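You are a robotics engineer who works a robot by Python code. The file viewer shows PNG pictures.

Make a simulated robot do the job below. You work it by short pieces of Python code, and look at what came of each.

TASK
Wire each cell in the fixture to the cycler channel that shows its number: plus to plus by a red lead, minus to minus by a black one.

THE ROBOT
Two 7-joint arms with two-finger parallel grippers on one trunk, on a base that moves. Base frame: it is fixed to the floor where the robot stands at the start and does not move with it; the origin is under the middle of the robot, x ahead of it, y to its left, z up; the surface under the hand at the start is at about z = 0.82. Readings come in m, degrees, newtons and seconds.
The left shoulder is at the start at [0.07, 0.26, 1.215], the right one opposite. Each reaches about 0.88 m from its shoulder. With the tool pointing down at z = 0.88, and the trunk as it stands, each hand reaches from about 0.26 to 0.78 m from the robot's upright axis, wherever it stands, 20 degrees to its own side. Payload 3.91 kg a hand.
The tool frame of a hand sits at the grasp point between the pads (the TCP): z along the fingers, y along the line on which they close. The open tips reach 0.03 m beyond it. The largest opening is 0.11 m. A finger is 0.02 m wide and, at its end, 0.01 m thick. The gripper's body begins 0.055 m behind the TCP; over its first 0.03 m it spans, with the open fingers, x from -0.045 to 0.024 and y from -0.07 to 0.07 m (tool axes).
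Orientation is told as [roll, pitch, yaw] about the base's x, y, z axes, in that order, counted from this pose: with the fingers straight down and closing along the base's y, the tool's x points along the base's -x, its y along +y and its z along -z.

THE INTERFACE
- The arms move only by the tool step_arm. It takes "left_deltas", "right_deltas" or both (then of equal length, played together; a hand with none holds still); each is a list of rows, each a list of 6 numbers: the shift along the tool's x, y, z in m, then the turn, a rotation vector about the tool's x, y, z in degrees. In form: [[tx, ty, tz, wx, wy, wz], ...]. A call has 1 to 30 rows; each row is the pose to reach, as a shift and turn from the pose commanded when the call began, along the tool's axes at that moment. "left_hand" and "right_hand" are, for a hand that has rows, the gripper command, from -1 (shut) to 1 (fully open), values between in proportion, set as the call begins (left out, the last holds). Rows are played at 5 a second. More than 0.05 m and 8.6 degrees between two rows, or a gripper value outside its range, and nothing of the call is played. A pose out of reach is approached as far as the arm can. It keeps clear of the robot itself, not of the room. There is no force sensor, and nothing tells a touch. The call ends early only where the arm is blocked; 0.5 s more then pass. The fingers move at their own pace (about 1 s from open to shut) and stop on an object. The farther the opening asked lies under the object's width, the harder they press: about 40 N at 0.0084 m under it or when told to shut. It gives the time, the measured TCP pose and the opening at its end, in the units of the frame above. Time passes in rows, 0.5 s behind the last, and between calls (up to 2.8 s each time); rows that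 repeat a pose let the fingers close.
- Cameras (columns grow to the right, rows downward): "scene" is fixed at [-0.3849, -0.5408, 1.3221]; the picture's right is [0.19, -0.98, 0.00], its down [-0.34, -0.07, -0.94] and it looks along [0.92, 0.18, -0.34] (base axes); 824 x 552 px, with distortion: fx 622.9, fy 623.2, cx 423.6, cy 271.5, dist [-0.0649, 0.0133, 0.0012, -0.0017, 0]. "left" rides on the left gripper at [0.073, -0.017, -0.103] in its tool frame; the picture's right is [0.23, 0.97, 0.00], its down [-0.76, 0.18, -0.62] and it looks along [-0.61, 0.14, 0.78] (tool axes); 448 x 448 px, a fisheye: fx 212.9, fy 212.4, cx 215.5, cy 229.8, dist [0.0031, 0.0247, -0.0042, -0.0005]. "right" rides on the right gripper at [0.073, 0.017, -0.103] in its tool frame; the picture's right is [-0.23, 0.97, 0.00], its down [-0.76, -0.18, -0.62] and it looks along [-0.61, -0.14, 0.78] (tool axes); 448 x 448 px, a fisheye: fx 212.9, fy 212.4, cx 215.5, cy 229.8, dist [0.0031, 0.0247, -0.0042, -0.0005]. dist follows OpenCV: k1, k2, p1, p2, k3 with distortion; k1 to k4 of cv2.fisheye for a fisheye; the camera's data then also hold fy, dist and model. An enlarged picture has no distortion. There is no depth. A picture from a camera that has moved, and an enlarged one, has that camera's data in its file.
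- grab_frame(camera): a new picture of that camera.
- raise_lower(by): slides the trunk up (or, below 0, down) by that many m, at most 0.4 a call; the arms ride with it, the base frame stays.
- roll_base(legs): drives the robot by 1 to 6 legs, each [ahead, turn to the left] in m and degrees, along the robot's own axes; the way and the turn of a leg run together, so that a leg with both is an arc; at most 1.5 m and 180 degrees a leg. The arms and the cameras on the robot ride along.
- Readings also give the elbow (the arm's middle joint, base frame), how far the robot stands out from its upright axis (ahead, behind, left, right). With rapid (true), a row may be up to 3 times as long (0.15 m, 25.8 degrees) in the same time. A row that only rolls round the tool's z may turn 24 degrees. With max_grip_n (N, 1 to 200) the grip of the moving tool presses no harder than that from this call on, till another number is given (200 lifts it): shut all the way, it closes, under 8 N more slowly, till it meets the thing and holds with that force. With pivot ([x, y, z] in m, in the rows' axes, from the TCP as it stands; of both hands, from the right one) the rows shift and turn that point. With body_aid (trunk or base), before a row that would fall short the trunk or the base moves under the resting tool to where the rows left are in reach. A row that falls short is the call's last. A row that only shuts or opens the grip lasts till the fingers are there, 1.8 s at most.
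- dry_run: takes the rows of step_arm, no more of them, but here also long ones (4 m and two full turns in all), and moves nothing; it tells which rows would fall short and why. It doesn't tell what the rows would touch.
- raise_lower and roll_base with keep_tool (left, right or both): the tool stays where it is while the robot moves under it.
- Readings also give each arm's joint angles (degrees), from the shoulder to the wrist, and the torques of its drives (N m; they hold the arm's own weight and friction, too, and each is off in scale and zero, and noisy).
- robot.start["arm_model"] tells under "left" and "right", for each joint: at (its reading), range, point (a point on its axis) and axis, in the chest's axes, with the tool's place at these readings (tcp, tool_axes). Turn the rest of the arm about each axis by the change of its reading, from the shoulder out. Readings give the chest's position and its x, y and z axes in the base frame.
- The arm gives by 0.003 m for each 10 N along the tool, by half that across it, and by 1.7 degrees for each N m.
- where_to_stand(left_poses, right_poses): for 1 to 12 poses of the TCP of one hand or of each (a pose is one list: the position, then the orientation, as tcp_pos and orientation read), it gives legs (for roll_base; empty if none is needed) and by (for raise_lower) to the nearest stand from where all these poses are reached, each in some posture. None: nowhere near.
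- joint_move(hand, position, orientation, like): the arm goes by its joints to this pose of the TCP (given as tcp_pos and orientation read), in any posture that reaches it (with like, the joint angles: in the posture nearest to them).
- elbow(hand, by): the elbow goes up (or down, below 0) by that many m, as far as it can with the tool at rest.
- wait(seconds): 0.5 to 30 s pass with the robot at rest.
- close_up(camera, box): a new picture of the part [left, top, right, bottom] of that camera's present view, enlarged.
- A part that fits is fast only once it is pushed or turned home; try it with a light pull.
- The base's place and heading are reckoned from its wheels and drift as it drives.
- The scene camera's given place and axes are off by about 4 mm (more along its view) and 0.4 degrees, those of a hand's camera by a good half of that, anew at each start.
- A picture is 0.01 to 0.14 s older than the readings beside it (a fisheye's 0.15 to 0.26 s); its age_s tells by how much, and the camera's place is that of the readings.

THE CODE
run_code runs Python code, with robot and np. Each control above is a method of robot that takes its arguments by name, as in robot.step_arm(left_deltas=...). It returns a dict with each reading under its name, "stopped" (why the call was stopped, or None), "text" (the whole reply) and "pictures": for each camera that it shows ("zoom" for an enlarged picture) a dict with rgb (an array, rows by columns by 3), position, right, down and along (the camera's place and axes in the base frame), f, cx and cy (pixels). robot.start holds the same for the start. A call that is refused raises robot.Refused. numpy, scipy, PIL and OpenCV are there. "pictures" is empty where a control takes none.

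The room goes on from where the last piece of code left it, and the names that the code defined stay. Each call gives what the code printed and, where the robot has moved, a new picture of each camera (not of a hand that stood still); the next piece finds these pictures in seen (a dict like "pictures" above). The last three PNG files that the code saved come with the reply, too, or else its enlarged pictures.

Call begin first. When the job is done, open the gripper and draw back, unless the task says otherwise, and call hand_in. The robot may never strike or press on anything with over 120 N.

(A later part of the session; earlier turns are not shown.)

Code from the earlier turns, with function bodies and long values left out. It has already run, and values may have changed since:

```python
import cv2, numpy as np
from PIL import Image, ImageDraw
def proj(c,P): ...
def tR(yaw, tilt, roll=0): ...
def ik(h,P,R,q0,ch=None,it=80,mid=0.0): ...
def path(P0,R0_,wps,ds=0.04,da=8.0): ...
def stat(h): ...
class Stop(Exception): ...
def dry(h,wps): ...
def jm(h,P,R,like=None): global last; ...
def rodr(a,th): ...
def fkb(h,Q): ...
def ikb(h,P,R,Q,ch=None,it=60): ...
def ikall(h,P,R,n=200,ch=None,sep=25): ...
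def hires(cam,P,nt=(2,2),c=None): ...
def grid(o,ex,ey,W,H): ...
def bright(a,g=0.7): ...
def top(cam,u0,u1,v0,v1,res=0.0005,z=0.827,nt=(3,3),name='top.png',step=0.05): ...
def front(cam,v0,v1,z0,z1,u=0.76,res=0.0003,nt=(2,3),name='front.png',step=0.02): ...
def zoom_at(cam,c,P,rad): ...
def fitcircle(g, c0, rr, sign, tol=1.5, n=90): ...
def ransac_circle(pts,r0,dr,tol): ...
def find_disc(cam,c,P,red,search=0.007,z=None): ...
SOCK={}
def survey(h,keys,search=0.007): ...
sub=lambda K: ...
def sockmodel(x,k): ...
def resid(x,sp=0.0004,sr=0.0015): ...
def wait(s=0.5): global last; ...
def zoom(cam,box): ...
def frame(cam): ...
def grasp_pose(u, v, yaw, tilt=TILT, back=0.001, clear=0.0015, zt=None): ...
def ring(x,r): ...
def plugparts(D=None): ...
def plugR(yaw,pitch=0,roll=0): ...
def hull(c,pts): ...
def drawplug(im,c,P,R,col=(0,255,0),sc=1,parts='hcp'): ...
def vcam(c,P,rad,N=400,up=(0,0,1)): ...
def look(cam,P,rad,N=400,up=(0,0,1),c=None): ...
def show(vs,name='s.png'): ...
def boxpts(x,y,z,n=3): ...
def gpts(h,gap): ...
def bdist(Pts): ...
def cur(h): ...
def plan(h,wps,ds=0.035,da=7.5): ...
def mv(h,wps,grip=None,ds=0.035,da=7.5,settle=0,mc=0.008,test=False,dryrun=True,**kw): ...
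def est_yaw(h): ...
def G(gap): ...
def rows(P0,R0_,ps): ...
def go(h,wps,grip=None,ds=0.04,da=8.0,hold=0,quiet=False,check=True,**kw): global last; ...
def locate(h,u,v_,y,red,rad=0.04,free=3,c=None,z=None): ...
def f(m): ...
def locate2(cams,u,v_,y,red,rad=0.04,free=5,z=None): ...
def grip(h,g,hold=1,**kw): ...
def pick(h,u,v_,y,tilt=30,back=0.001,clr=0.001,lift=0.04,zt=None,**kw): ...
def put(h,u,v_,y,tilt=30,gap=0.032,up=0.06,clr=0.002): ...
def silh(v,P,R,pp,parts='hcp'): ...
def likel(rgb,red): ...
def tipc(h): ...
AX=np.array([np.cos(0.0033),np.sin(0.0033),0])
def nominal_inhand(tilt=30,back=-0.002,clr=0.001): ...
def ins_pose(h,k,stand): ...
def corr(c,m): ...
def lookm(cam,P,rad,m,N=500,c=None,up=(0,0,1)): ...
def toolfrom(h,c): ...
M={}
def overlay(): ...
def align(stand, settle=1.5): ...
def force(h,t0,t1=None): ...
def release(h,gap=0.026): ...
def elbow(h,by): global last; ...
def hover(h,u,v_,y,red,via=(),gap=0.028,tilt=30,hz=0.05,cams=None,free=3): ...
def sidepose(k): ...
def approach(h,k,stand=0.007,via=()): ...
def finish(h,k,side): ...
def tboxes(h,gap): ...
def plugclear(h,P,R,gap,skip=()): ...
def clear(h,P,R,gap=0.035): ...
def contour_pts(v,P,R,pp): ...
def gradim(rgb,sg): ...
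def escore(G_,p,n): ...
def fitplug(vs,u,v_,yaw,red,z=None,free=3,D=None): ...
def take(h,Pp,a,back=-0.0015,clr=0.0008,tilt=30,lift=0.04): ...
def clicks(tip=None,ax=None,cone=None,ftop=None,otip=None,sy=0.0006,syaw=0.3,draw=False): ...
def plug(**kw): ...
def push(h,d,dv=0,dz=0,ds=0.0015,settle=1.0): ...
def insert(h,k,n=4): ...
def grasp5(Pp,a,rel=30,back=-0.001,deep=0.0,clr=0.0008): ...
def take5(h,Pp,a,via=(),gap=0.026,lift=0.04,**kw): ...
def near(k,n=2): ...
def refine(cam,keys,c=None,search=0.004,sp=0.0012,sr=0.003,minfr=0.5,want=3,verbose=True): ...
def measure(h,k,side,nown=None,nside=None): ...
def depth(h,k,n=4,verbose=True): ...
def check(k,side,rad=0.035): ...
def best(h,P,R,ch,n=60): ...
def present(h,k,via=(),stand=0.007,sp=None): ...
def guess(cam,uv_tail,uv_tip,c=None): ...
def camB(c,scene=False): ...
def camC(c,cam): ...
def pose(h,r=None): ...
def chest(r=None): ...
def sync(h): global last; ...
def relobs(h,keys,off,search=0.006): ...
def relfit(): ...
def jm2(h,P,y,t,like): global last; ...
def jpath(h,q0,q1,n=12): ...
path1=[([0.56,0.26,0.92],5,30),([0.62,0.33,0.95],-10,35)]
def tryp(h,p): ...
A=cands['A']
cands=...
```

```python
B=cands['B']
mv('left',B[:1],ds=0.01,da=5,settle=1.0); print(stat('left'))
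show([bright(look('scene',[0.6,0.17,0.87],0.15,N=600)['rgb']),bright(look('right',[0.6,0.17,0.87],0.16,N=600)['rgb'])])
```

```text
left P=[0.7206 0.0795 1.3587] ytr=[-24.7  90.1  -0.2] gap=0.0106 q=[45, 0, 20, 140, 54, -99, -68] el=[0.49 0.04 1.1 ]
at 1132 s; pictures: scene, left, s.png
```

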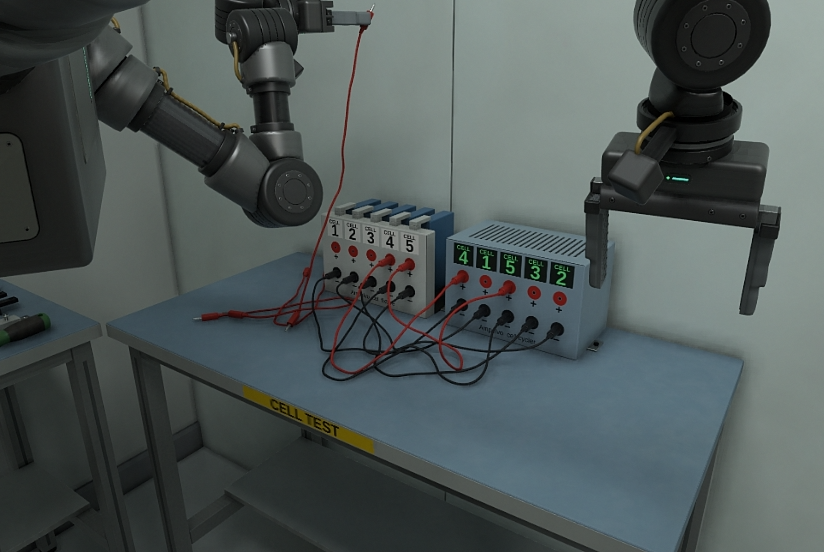

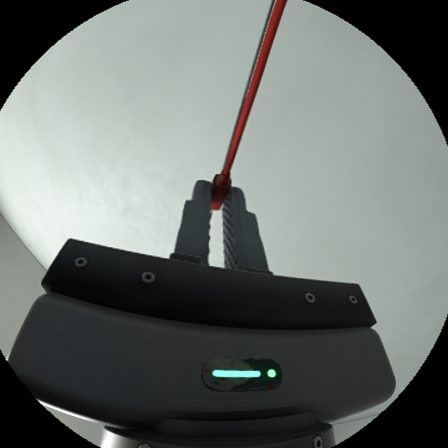

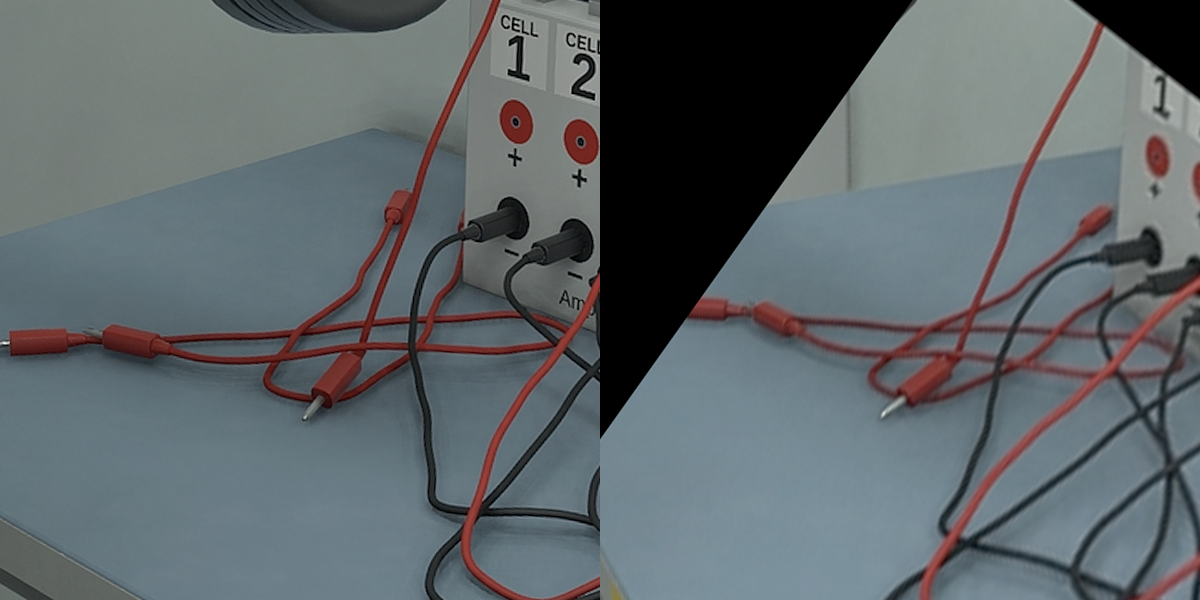

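```python
mv('left',[([0.715,0.07,1.41],-27,92)],ds=0.007,da=5,settle=1.0); print(stat('left'))
show([bright(look('scene',[0.62,0.15,0.89],0.15,N=600)['rgb']),bright(look('right',[0.62,0.15,0.89],0.16,N=600)['rgb'])])
```

```text
left P=[0.7143 0.0684 1.4094] ytr=[-26.9  91.9  -0. ] gap=0.0106 q=[50, 3, 17, 140, 46, -102, -56] el=[0.52 0.05 1.13]
at 1136 s; pictures: scene, left, s.png
```

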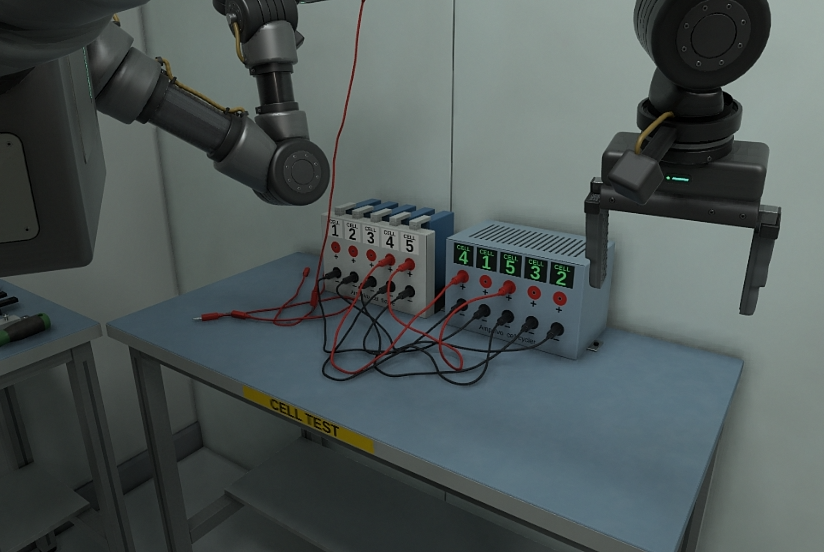

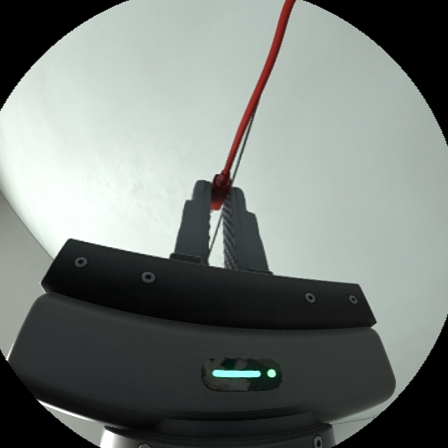

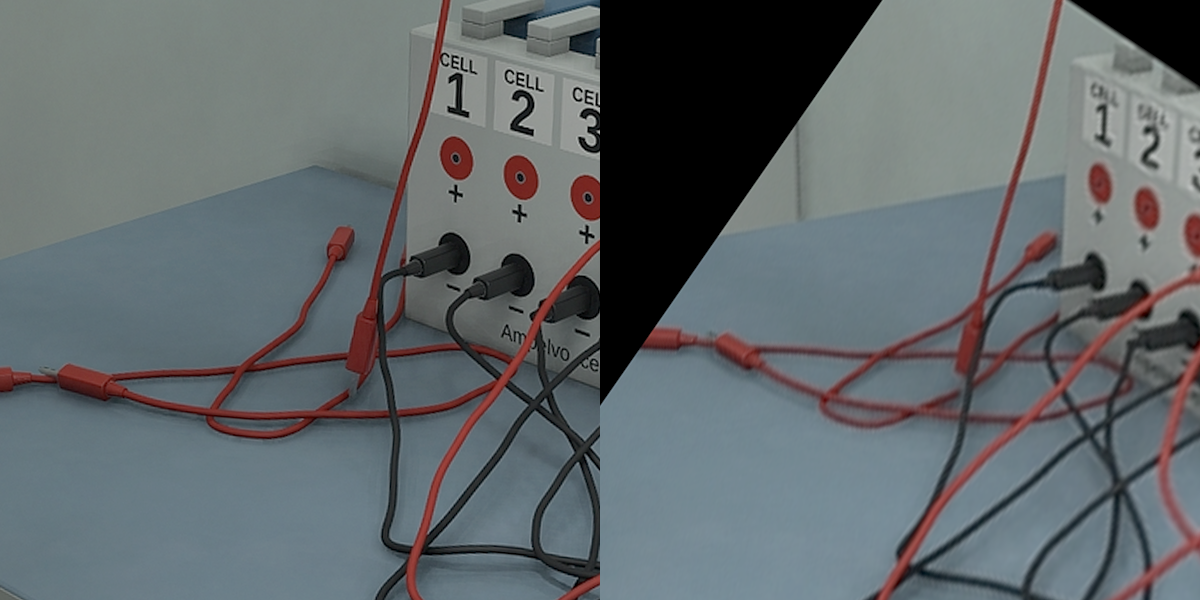

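```python
cands={
'A':[([0.70,0.06,1.54],-28,95),([0.66,-0.08,1.55],-40,92),([0.48,-0.36,1.52],-62,85)],
'B':[([0.715,0.06,1.54],-28,100),([0.67,-0.08,1.55],-40,98),([0.48,-0.36,1.52],-62,90)],
}
for n,p in cands.items():
    print(n)
    if tryp('left',p):
        mv('left',p[:1],ds=0.012,da=5); mv('left',p[1:],ds=0.015,da=5,settle=2.0); break
print(stat('left'))
```

```text
A
DRY 19 left hand would fall short: row 4, 5, 6, 7, 8, 9, 10, 11, 12, 13, 14, 15, 16, 17, 18, 19 (row 4: the arm would meet the robot's body; short by 0.022 m and 1.0 degrees; another posture of the arm reaches the last pose; with body_aid the robot looks for a place from which the rows are in reach)
B
ok [0.2363 0.1902 0.6064]
left P=[ 0.48   -0.3592  1.5186] ytr=[-62.   90.1  -0. ] gap=0.0106 q=[66, -19, -36, 112, 26, -87, 0] el=[ 0.45 -0.11  1.23]
at 1149 s; pictures: scene, left
```

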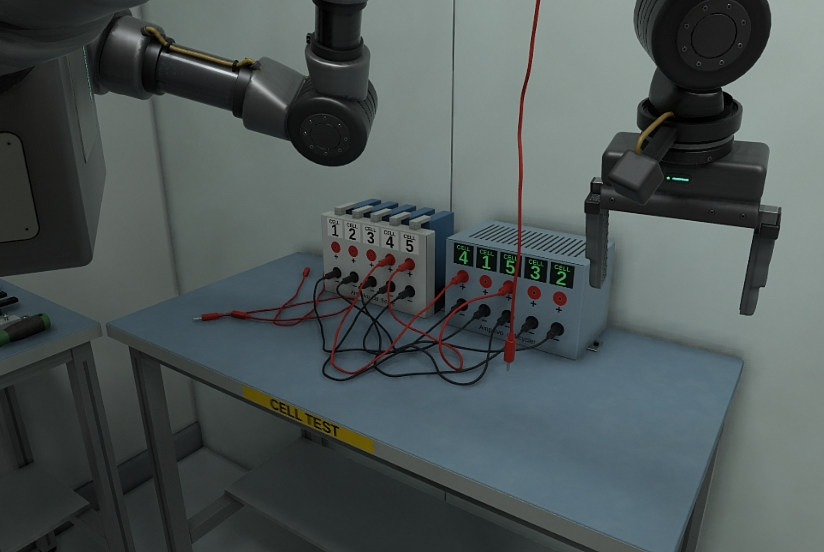

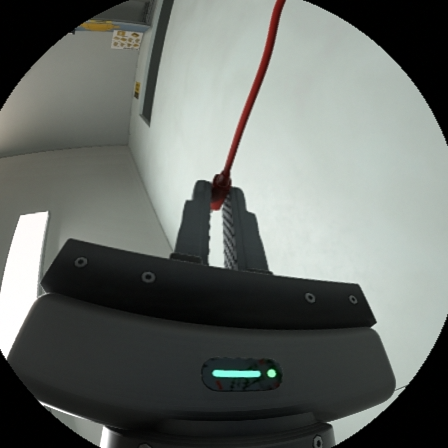

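```python
k=('C',1,'r'); P,y,t=ins_pose('left',k,0.007); print(P,y,t)
app=[(P+[-0.05,0,0.03],y,t),(P,y,t)]
cands={
'A':[([0.48,-0.36,1.42],-62,85),([0.53,-0.24,1.34],-52,78),([0.61,-0.12,1.20],-35,62),([0.64,-0.06,1.04],-18,42)],
'B':[([0.48,-0.36,1.42],-62,85),([0.55,-0.24,1.34],-48,82),([0.64,-0.12,1.20],-30,70),([0.65,-0.06,1.04],-15,48)],
}
for n,p in cands.items(): print(n); tryp('left',p+app)
for yy in (-90,-120,-150):
    P_,R_=grasp_pose(0.49,-0.37,yy,30); o=ikall('left',P_,R_); print(yy,[(q.round(0).tolist(),round(mg,1)) for q,el,mg in o[:3]])
top('right',0.42,0.78,-0.55,0.05,res=0.0007);
```

```text
[ 0.7103 -0.1709  0.9526] 0.18907607239316992 29.999999999999996
A
ok [0.0248 0.029  0.1003]
B
ok [0.0248 0.029  0.1003]
-90 [([56.0, 3.0, -85.0, 63.0, -42.0, -25.0, 70.0], np.float64(26.2)), ([68.0, 1.0, -111.0, 65.0, -31.0, -14.0, 90.0], np.float64(23.9)), ([43.0, 1.0, -57.0, 62.0, -48.0, -40.0, 47.0], np.float64(23.6))]
-120 [([64.0, -3.0, -97.0, 45.0, -45.0, 6.0, 47.0], np.float64(20.4)), ([72.0, -4.0, -123.0, 52.0, -27.0, 16.0, 69.0], np.float64(18.8)), ([55.0, -4.0, -66.0, 38.0, -58.0, -13.0, 23.0], np.float64(18.6))]
-150 [([54.0, -21.0, 16.0, 10.0, -11.0, -73.0, -98.0], np.float64(2.1))]
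at 1152 s; pictures: scene, top.png
```

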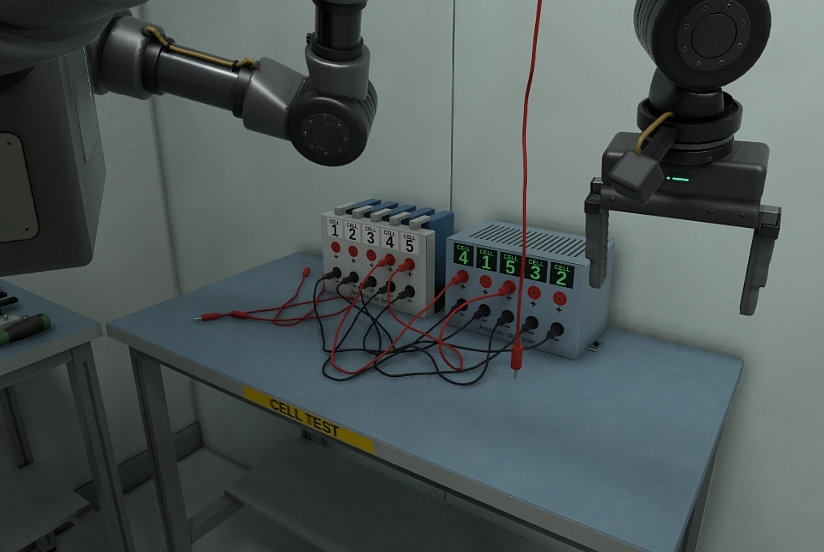

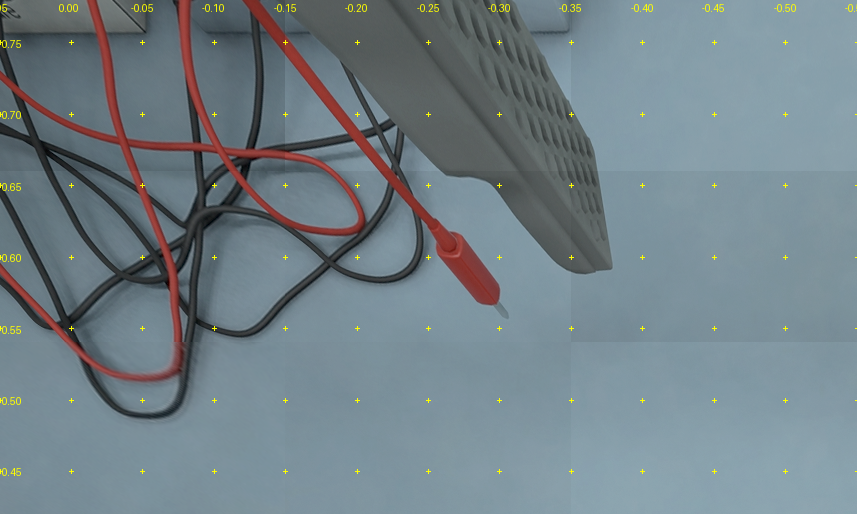

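```python
p=[([0.50,-0.38,1.42],-62,85),([0.53,-0.25,1.35],-54,80),([0.60,-0.09,1.20],-35,62),([0.63,-0.03,1.05],-18,44)]
if tryp('left',p+app):
    mv('left',p[:1],ds=0.012,settle=0.5); mv('left',p[1:],ds=0.018,da=5,settle=1.0); print(stat('left'))
top('right',0.42,0.78,-0.55,0.05,res=0.0007);
```

```text
ok [0.0248 0.029  0.1003]
left P=[ 0.6292 -0.031   1.0502] ytr=[-18.1  44.    0.2] gap=0.0106 q=[24, 38, -47, 130, 29, -98, 37] el=[0.49 0.29 1.08]
at 1163 s; pictures: scene, left, top.png
```

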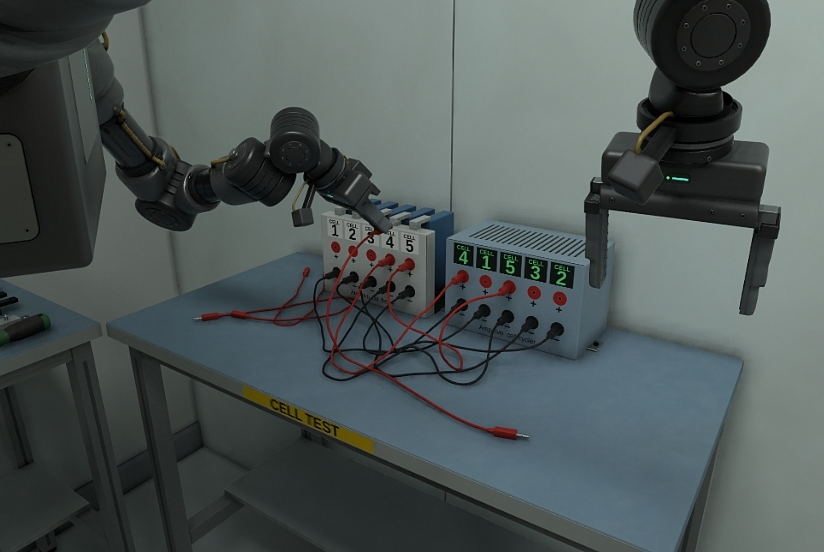

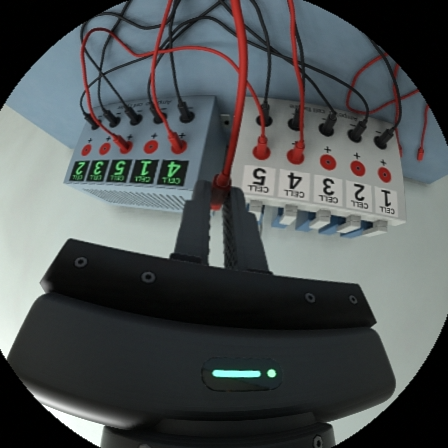

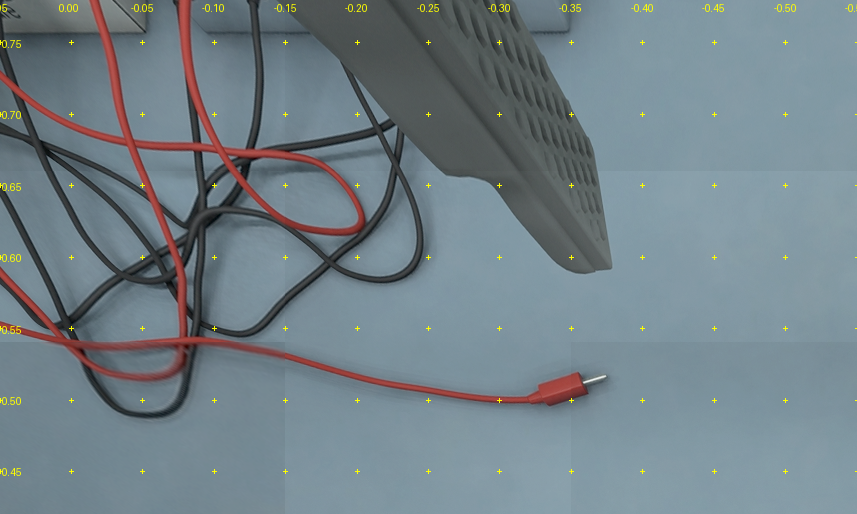

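```python
present('left',('C',1,'r'),sp=([0.62,-0.38,1.04],70,25))
```

```text
left P=[ 0.7104 -0.1694  0.9515] ytr=[ 0.3 30.   0.2] gap=0.0106 q=[36, 9, -40, 81, 24, -92, 41] el=[0.47 0.09 1.06]
left discs ['C2r', 'C3r', 'C4r'] corr [ 0.3  0.4  0.2 -0.1 -0.1 -1.9] res 0.4
right discs ['C1r', 'C2r', 'C3r'] corr [-0.7  0.8 -0.8 -2.2 -0.3 -0.8] res 0.2
tool-cmd [ 1.6  1.6 -0.2] [ 0.39 29.95  0.07] tip-sock [-5.4  1.8 -0.3]
at 1172 s; pictures: scene, right, left, s.png
```

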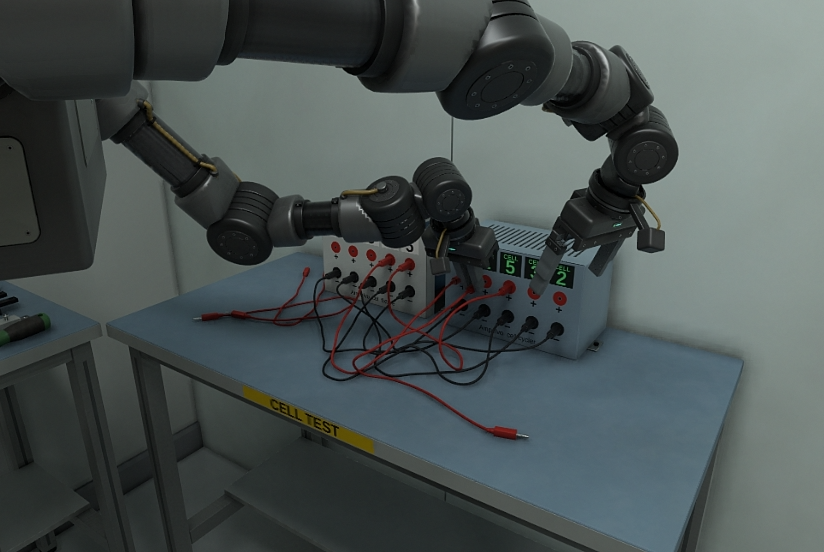

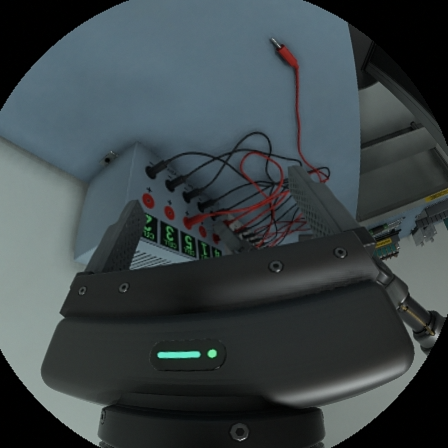

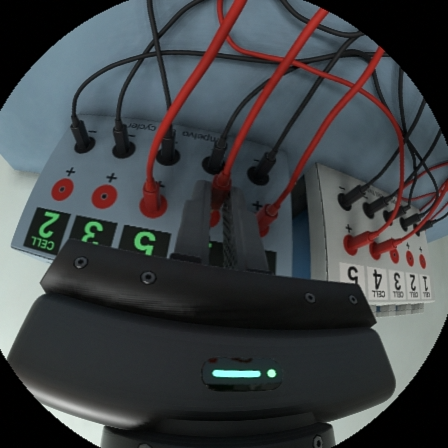

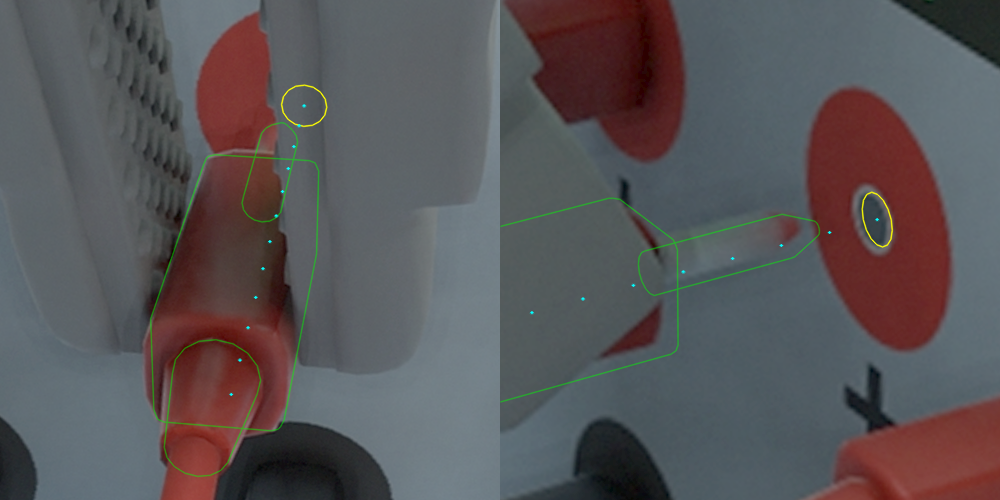

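```python
def tipzoom(x0=640,x1=900,y0=170,y1=310,s=4):
    a=bright(M['v2']['rgb'],0.6)[y0:y1,x0-500:x1-500]
    im=Image.fromarray(a).resize(((x1-x0)*s,(y1-y0)*s),Image.BICUBIC); d=ImageDraw.Draw(im)
    for x in range((x0+19)//20*20,x1,20):
        d.text(((x-x0)*s-8,0),str(x),fill='yellow')
        for y in range((y0+19)//20*20,y1,20):
            d.ellipse([(x-x0+.5)*s-1,(y-y0+.5)*s-1,(x-x0+.5)*s+1,(y-y0+.5)*s+1],fill='yellow'); d.text((0,(y-y0)*s-4),str(y),fill='yellow')
    im.save('tz.png')
tipzoom()
```

```text
at 1172 s; pictures: tz.png
```

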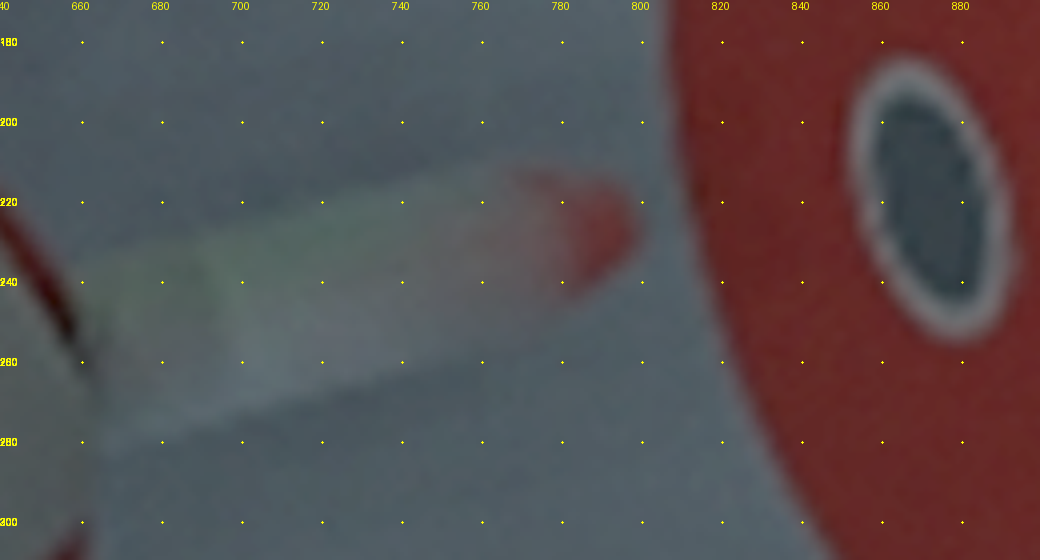

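```python
plug(tip=(798,224),ax=(690,251.5),cone=(195,446),ftop=151)
```

```text
dx [ 0.92 -0.1  -2.03 -0.77  0.04] res [-0.   0.1 -0.1 -0.2  0.2 -0.7 -0.2  0.2 -0.4 -0.1  0.1] p [ 2.   0.5 27.8]
tip-sock [-7.19  1.68  0.59] yaw,pitch [ 0.4 -0.8]
tip mm [[-2.6, -0.1, -0.3], [5.4, 0.0, -0.1], [10.9, 0.0, -0.0], [17.2, -0.1, -0.3], [17.4, 0.1, -0.0]] lag [2.8 4.6]
seated 17.4, after light pull 17.4 (pull 1.2 mm)
at 1191 s; pictures: scene, left, s.png
```

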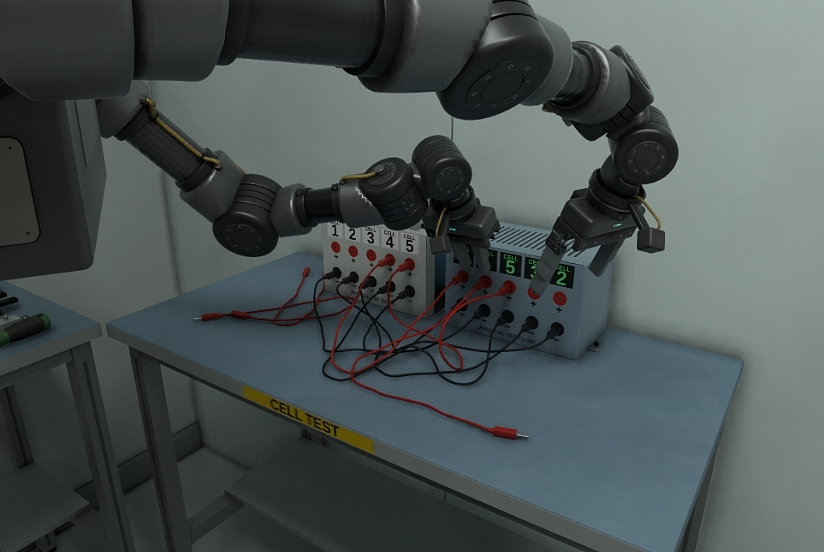

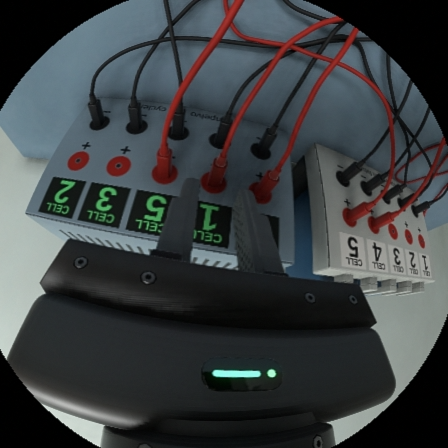

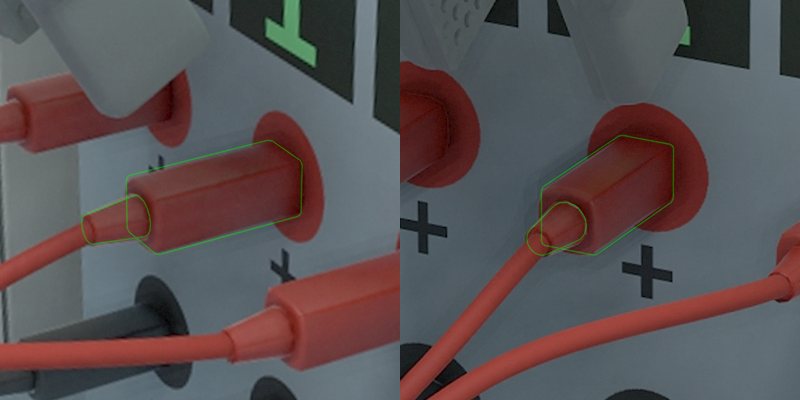

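```python
PARK=([0.33,-0.58,1.15],5,15)
mv('right',[([0.52,-0.48,1.10],40,20),PARK])
Pp,a,im=hover('left',0.508,-0.345,-72,True,via=[([0.62,-0.20,1.02],-20,32),([0.54,-0.29,0.97],-55,30)]); show([im])
```

```text
left P=[ 0.5028 -0.3303  0.9049] ytr=[-71.8  29.8  -0.3] gap=0.0278 q=[23, -10, -24, 81, -32, -74, 19] el=[0.35 0.03 1.02]
plug [ 0.5074 -0.3444  0.8269] [-74.3   0.    0. ] 1.21
at 1200 s; pictures: scene, right, left, s.png
```

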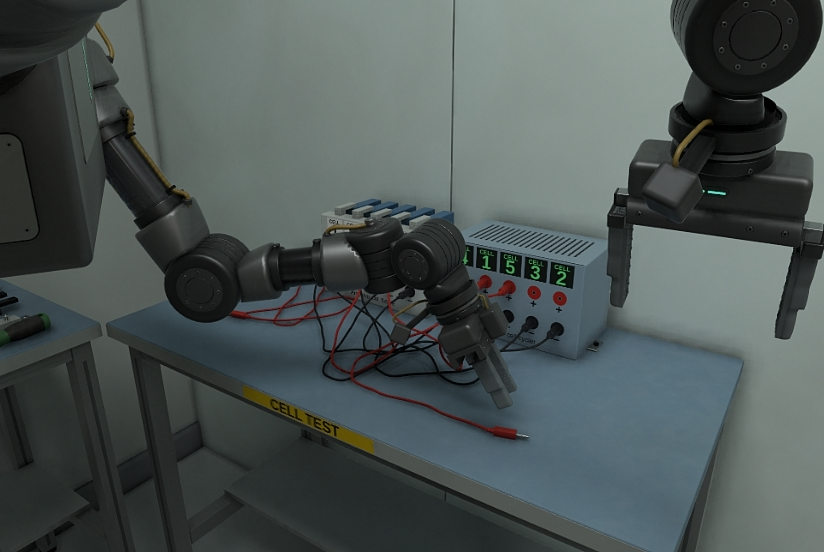

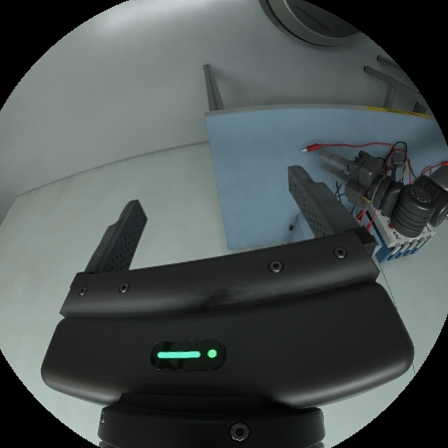

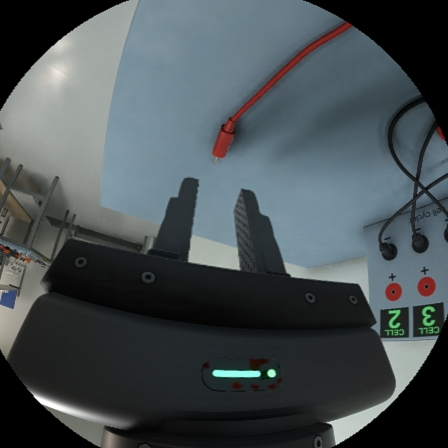

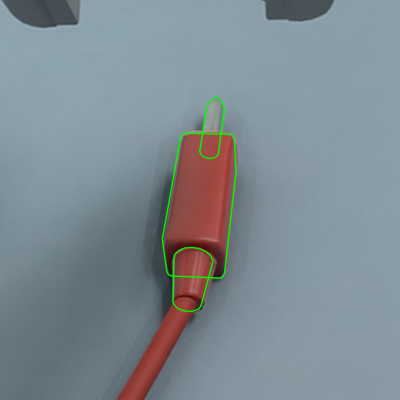

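```python
take('left',Pp,a,back=-0.001,clr=0.001)
k=('F',0,'r'); P,y,t=ins_pose('left',k,0.007); app=[(P+[-0.05,0,0.03],y,t),(P,y,t)]
cands={
'A':[([0.54,-0.28,1.0],-55,35),([0.62,-0.10,1.08],-20,48),([0.66,0.08,1.06],-3,45)],
'B':[([0.54,-0.28,1.0],-50,35),([0.62,-0.12,1.04],-10,45),([0.66,0.08,1.02],0,40)],
}
for n,p in cands.items(): print(n); tryp('left',p+app)
```

```text
at [ 0.0008  0.0008 -0.0014]
gap 0.0108
left P=[ 0.5042 -0.3324  0.8926] ytr=[-74.3  29.8  -0.3] gap=0.0108 q=[23, -9, -24, 78, -33, -72, 18] el=[0.36 0.03 1.02]
A
ok [0.0427 0.03   0.0678]
B
ok [0.0427 0.03   0.0678]
at 1206 s; pictures: scene, left
```

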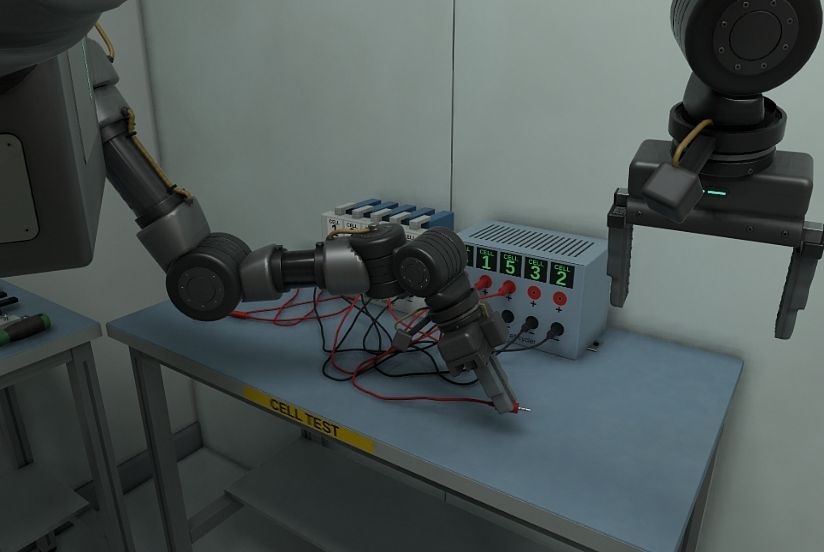

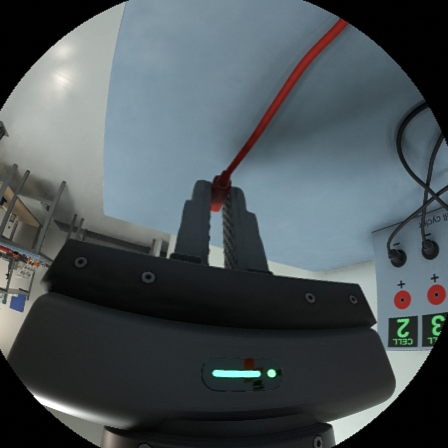

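```python
p=[([0.54,-0.29,1.03],-55,38),([0.61,-0.12,1.12],-22,52),([0.66,0.06,1.07],-4,46)]
if tryp('left',p+app): mv('left',p,ds=0.02,da=5,settle=1.0); print(stat('left'))
show([bright(look('scene',[0.62,0.0,0.92],0.25,N=700)['rgb'])])
```

```text
DRY 24 left hand would fall short: row 8, 9, 10, 11, 12, 13, 14, 15, 16, 17, 18, 19, 20, 21, 22, 23 (row 8: joint 5, 7 at its end (1 is at the shoulder); short by 0.017 m and 3.0 degrees; another posture of the arm reaches the last pose; with body_aid the robot looks for a place from which the rows are in reach)
at 1206 s; pictures: scene, s.png
```

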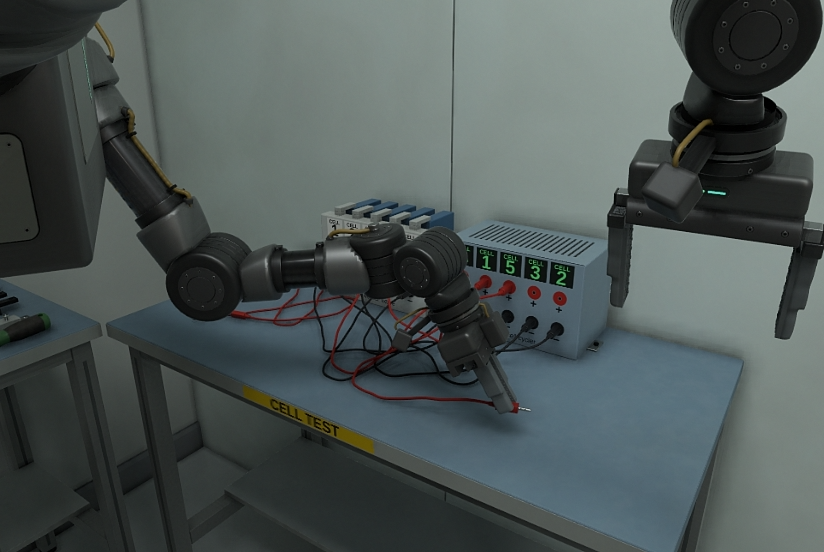

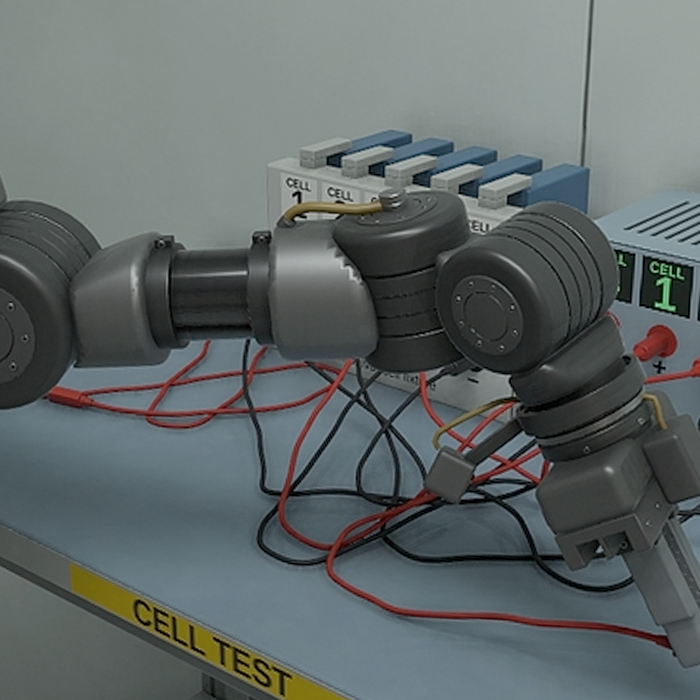

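```python
p=cands['B']
for i in range(3):
    if not tryp('left',p[i:]+app): break
    mv('left',p[i:i+1],ds=0.02,da=5); print(stat('left'))
wait(1.0)
show([bright(look('scene',[0.62,0.0,0.92],0.25,N=700)['rgb'])])
```

```text
ok [0.0427 0.03   0.0678]
left P=[ 0.5396 -0.2807  0.9996] ytr=[-50.2  35.2  -0.2] gap=0.0108 q=[22, -5, -27, 102, -22, -90, 32] el=[0.36 0.05 1.01]
ok [0.0427 0.03   0.1002]
left P=[ 0.6198 -0.1199  1.04  ] ytr=[-10.   45.1   0. ] gap=0.0108 q=[31, 23, -45, 118, -12, -105, 76] el=[0.49 0.19 1.05]
ok [0.0427 0.03   0.1002]
left P=[0.6595 0.0793 1.0193] ytr=[ 0.1 40.3  0. ] gap=0.0108 q=[4, 31, -12, 128, 7, -98, 45] el=[0.39 0.32 1.03]
at 1214 s; pictures: scene, left, s.png
```

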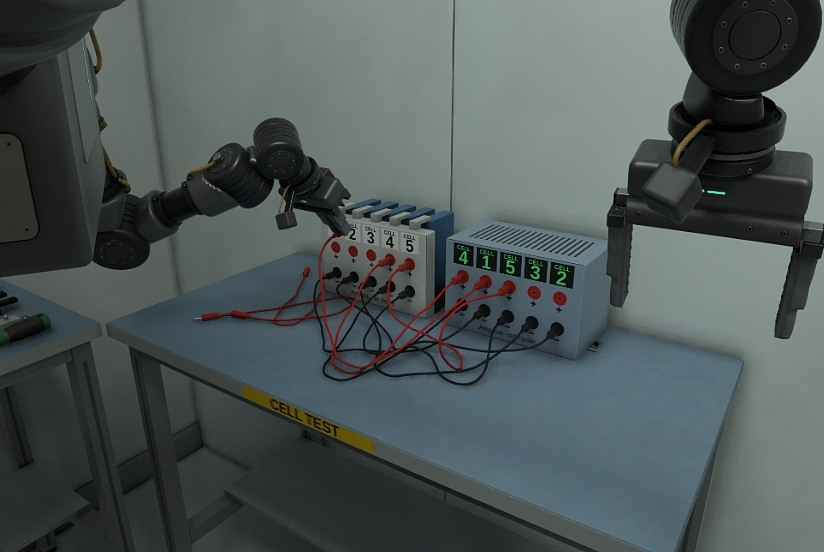

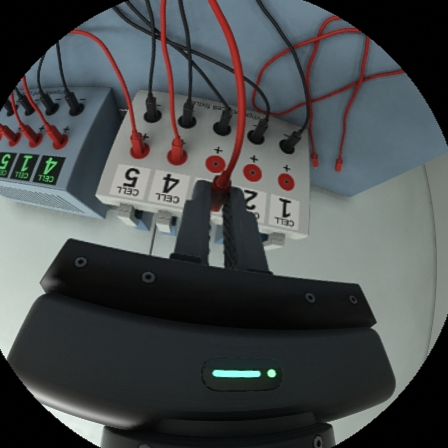

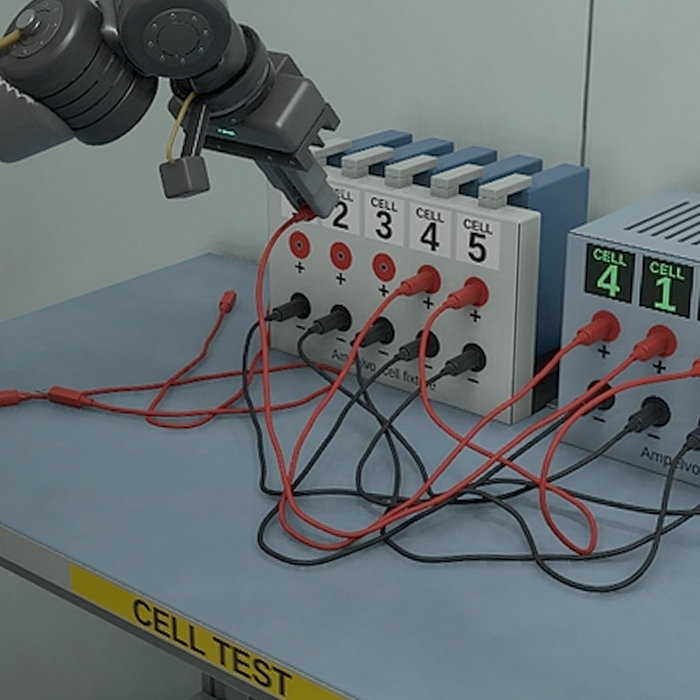

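```python
mv('right',[([0.52,-0.36,1.10],40,20)])
present('left',('F',0,'r'),sp=([0.62,-0.06,1.04],70,25)); tipzoom()
```

```text
left P=[0.7103 0.1755 0.9527] ytr=[ 0.2 30.1 -0.1] gap=0.0108 q=[6, 10, 19, 112, 26, -92, -11] el=[0.34 0.21 0.98]
DRY 10 right hand would fall short: row 10 (row 10: joint 2 at its end (1 is at the shoulder); short by 0.026 m and 2.0 degrees; no clear posture reaches the last pose from here; it does with the base 0.1 m ahead and 0.0 to the left; it does with the tool turned by [-9.0, -10.0, -6.0] degrees about the base axes; with body_aid the robot looks for a place from which the rows are in reach)
Traceback (most recent call last):
  File "code162", line 2, in <module>
    present('left',('F',0,'r'),sp=([0.62,-0.06,1.04],70,25)); tipzoom()
    ~~~~~~~^^^^^^^^^^^^^^^^^^^^^^^^^^^^^^^^^^^^^^^^^^^^^^^^^
  File "code115", line 6, in present
    sync(s); mv(s,[w],grip=1,settle=1.5)
             ~~^^^^^^^^^^^^^^^^^^^^^^^^^
  File "code24", line 39, in mv
    if not t.startswith('every'): print('DRY',len(sub_),t); raise Stop()
                                                            ^^^^^^^^^^^^
Stop
at 1222 s; pictures: scene, right, left
```

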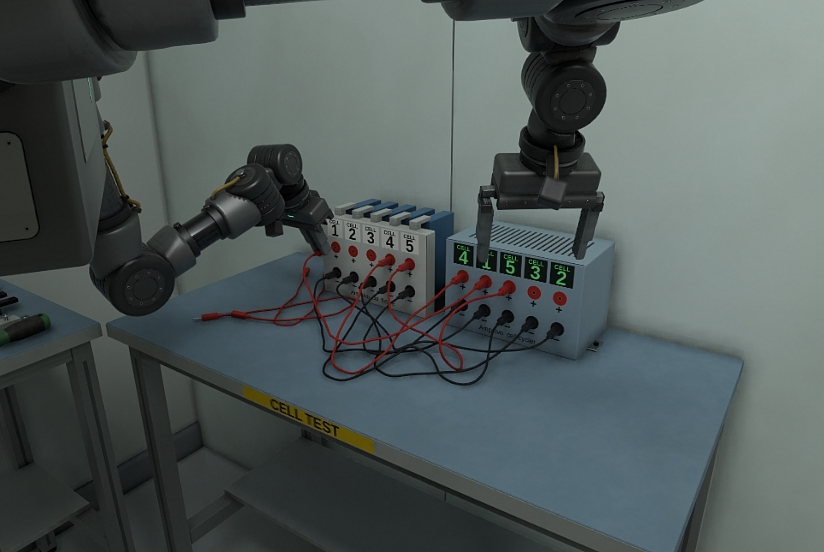

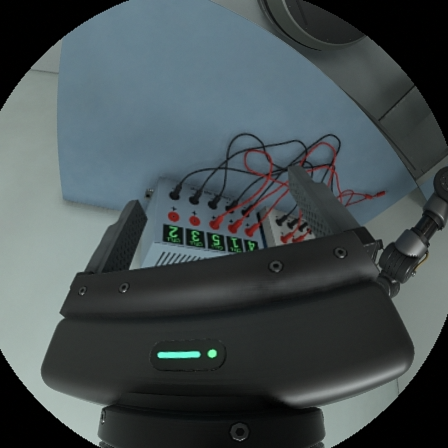

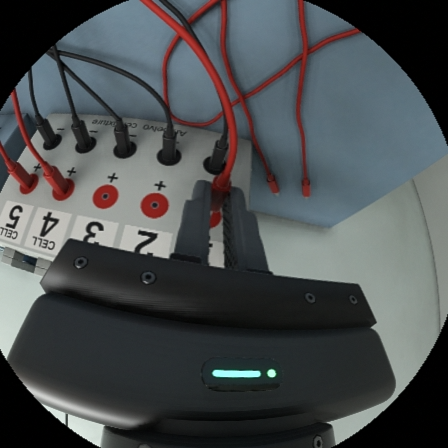

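```python
c=frame('right'); Pr,Rr=pose('right')
def seeat(P,y,t,X):
    R=tR(y,t); d=dict(c); D=R@Rr.T
    for kk in ('right','down','along'): d[kk]=D@c[kk]
    d['position']=np.array(P)+D@(c['position']-Pr); return proj(d,X).round(0),(d['position']-X).round(3)
for w in [([0.62,-0.06,1.04],70,25),([0.62,-0.04,1.03],58,42),([0.63,-0.03,1.03],60,48),([0.61,-0.07,1.04],62,35),([0.64,-0.02,1.02],55,50)]:
    print(w,seeat(*w,SOCK[('F',0,'r')]-AX*0.01)); tryp('right',[w])
```

```text
([0.62, -0.06, 1.04], 70, 25) (array([215., 235.]), array([-0.187, -0.331,  0.18 ]))
DRY 10 right hand would fall short: row 10 (row 10: joint 2 at its end (1 is at the shoulder); short by 0.026 m and 2.0 degrees; no clear posture reaches the last pose from here; it does with the base 0.1 m ahead and 0.0 to the left; it does with the tool turned by [-9.0, -10.0, -6.0] degrees about the base axes; with body_aid the robot looks for a place from which the rows are in reach)
([0.62, -0.04, 1.03], 58, 42) (array([229., 190.]), array([-0.213, -0.31 ,  0.135]))
ok [0.0942 0.0736 0.1797]
([0.63, -0.03, 1.03], 60, 48) (array([222., 173.]), array([-0.201, -0.305,  0.122]))
ok [0.0868 0.0623 0.1812]
([0.61, -0.07, 1.04], 62, 35) (array([228., 209.]), array([-0.214, -0.341,  0.16 ]))
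ok [0.0972 0.0882 0.1884]
([0.64, -0.02, 1.02], 55, 50) (array([235., 168.]), array([-0.199, -0.288,  0.108]))
ok [0.0738 0.053  0.1718]
at 1222 s; pictures: scene
```

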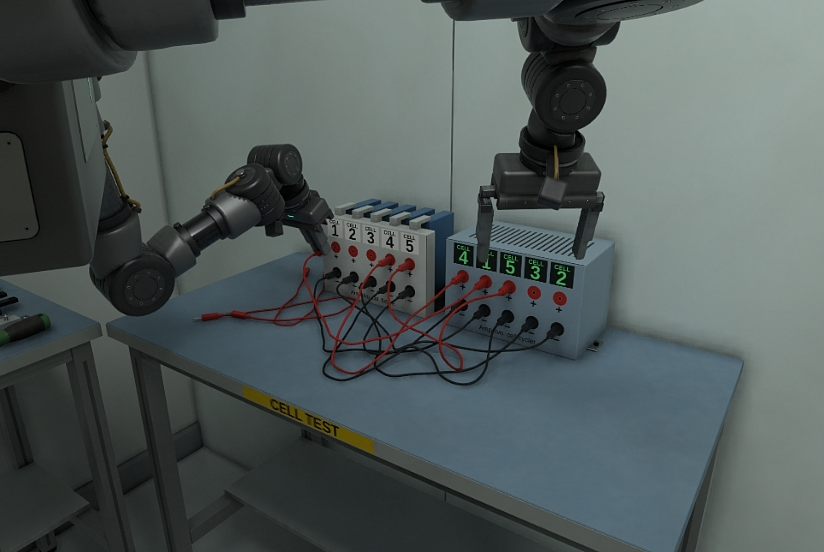

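```python
SPF=([0.63,-0.03,1.03],60,48)
mv('right',[SPF],grip=1,settle=1.5); print(stat('right'))
measure('left',('F',0,'r'),'right'); tipzoom()
```

```text
right P=[ 0.6283 -0.03    1.0316] ytr=[60. 48. -0.] gap=0.1098 q=[77, -16, -100, 58, -32, 8, 72] el=[ 0.34 -0.33  1.26]
left discs ['F1r', 'F2r', 'F0k'] corr [ 1.1 -0.2  0.  -0.2  2.2  0.3] res 0.5
right discs ['F0r', 'F1r', 'F2r'] corr [-0.3  0.7 -0.4 -0.5  0.9 -0.8] res 0.2
tool-cmd [ 1.6  0.4 -0. ] [ 0.26 29.99  0.  ] tip-sock [-5.4  0.5 -0. ]
at 1227 s; pictures: scene, right, s.png, tz.png
```

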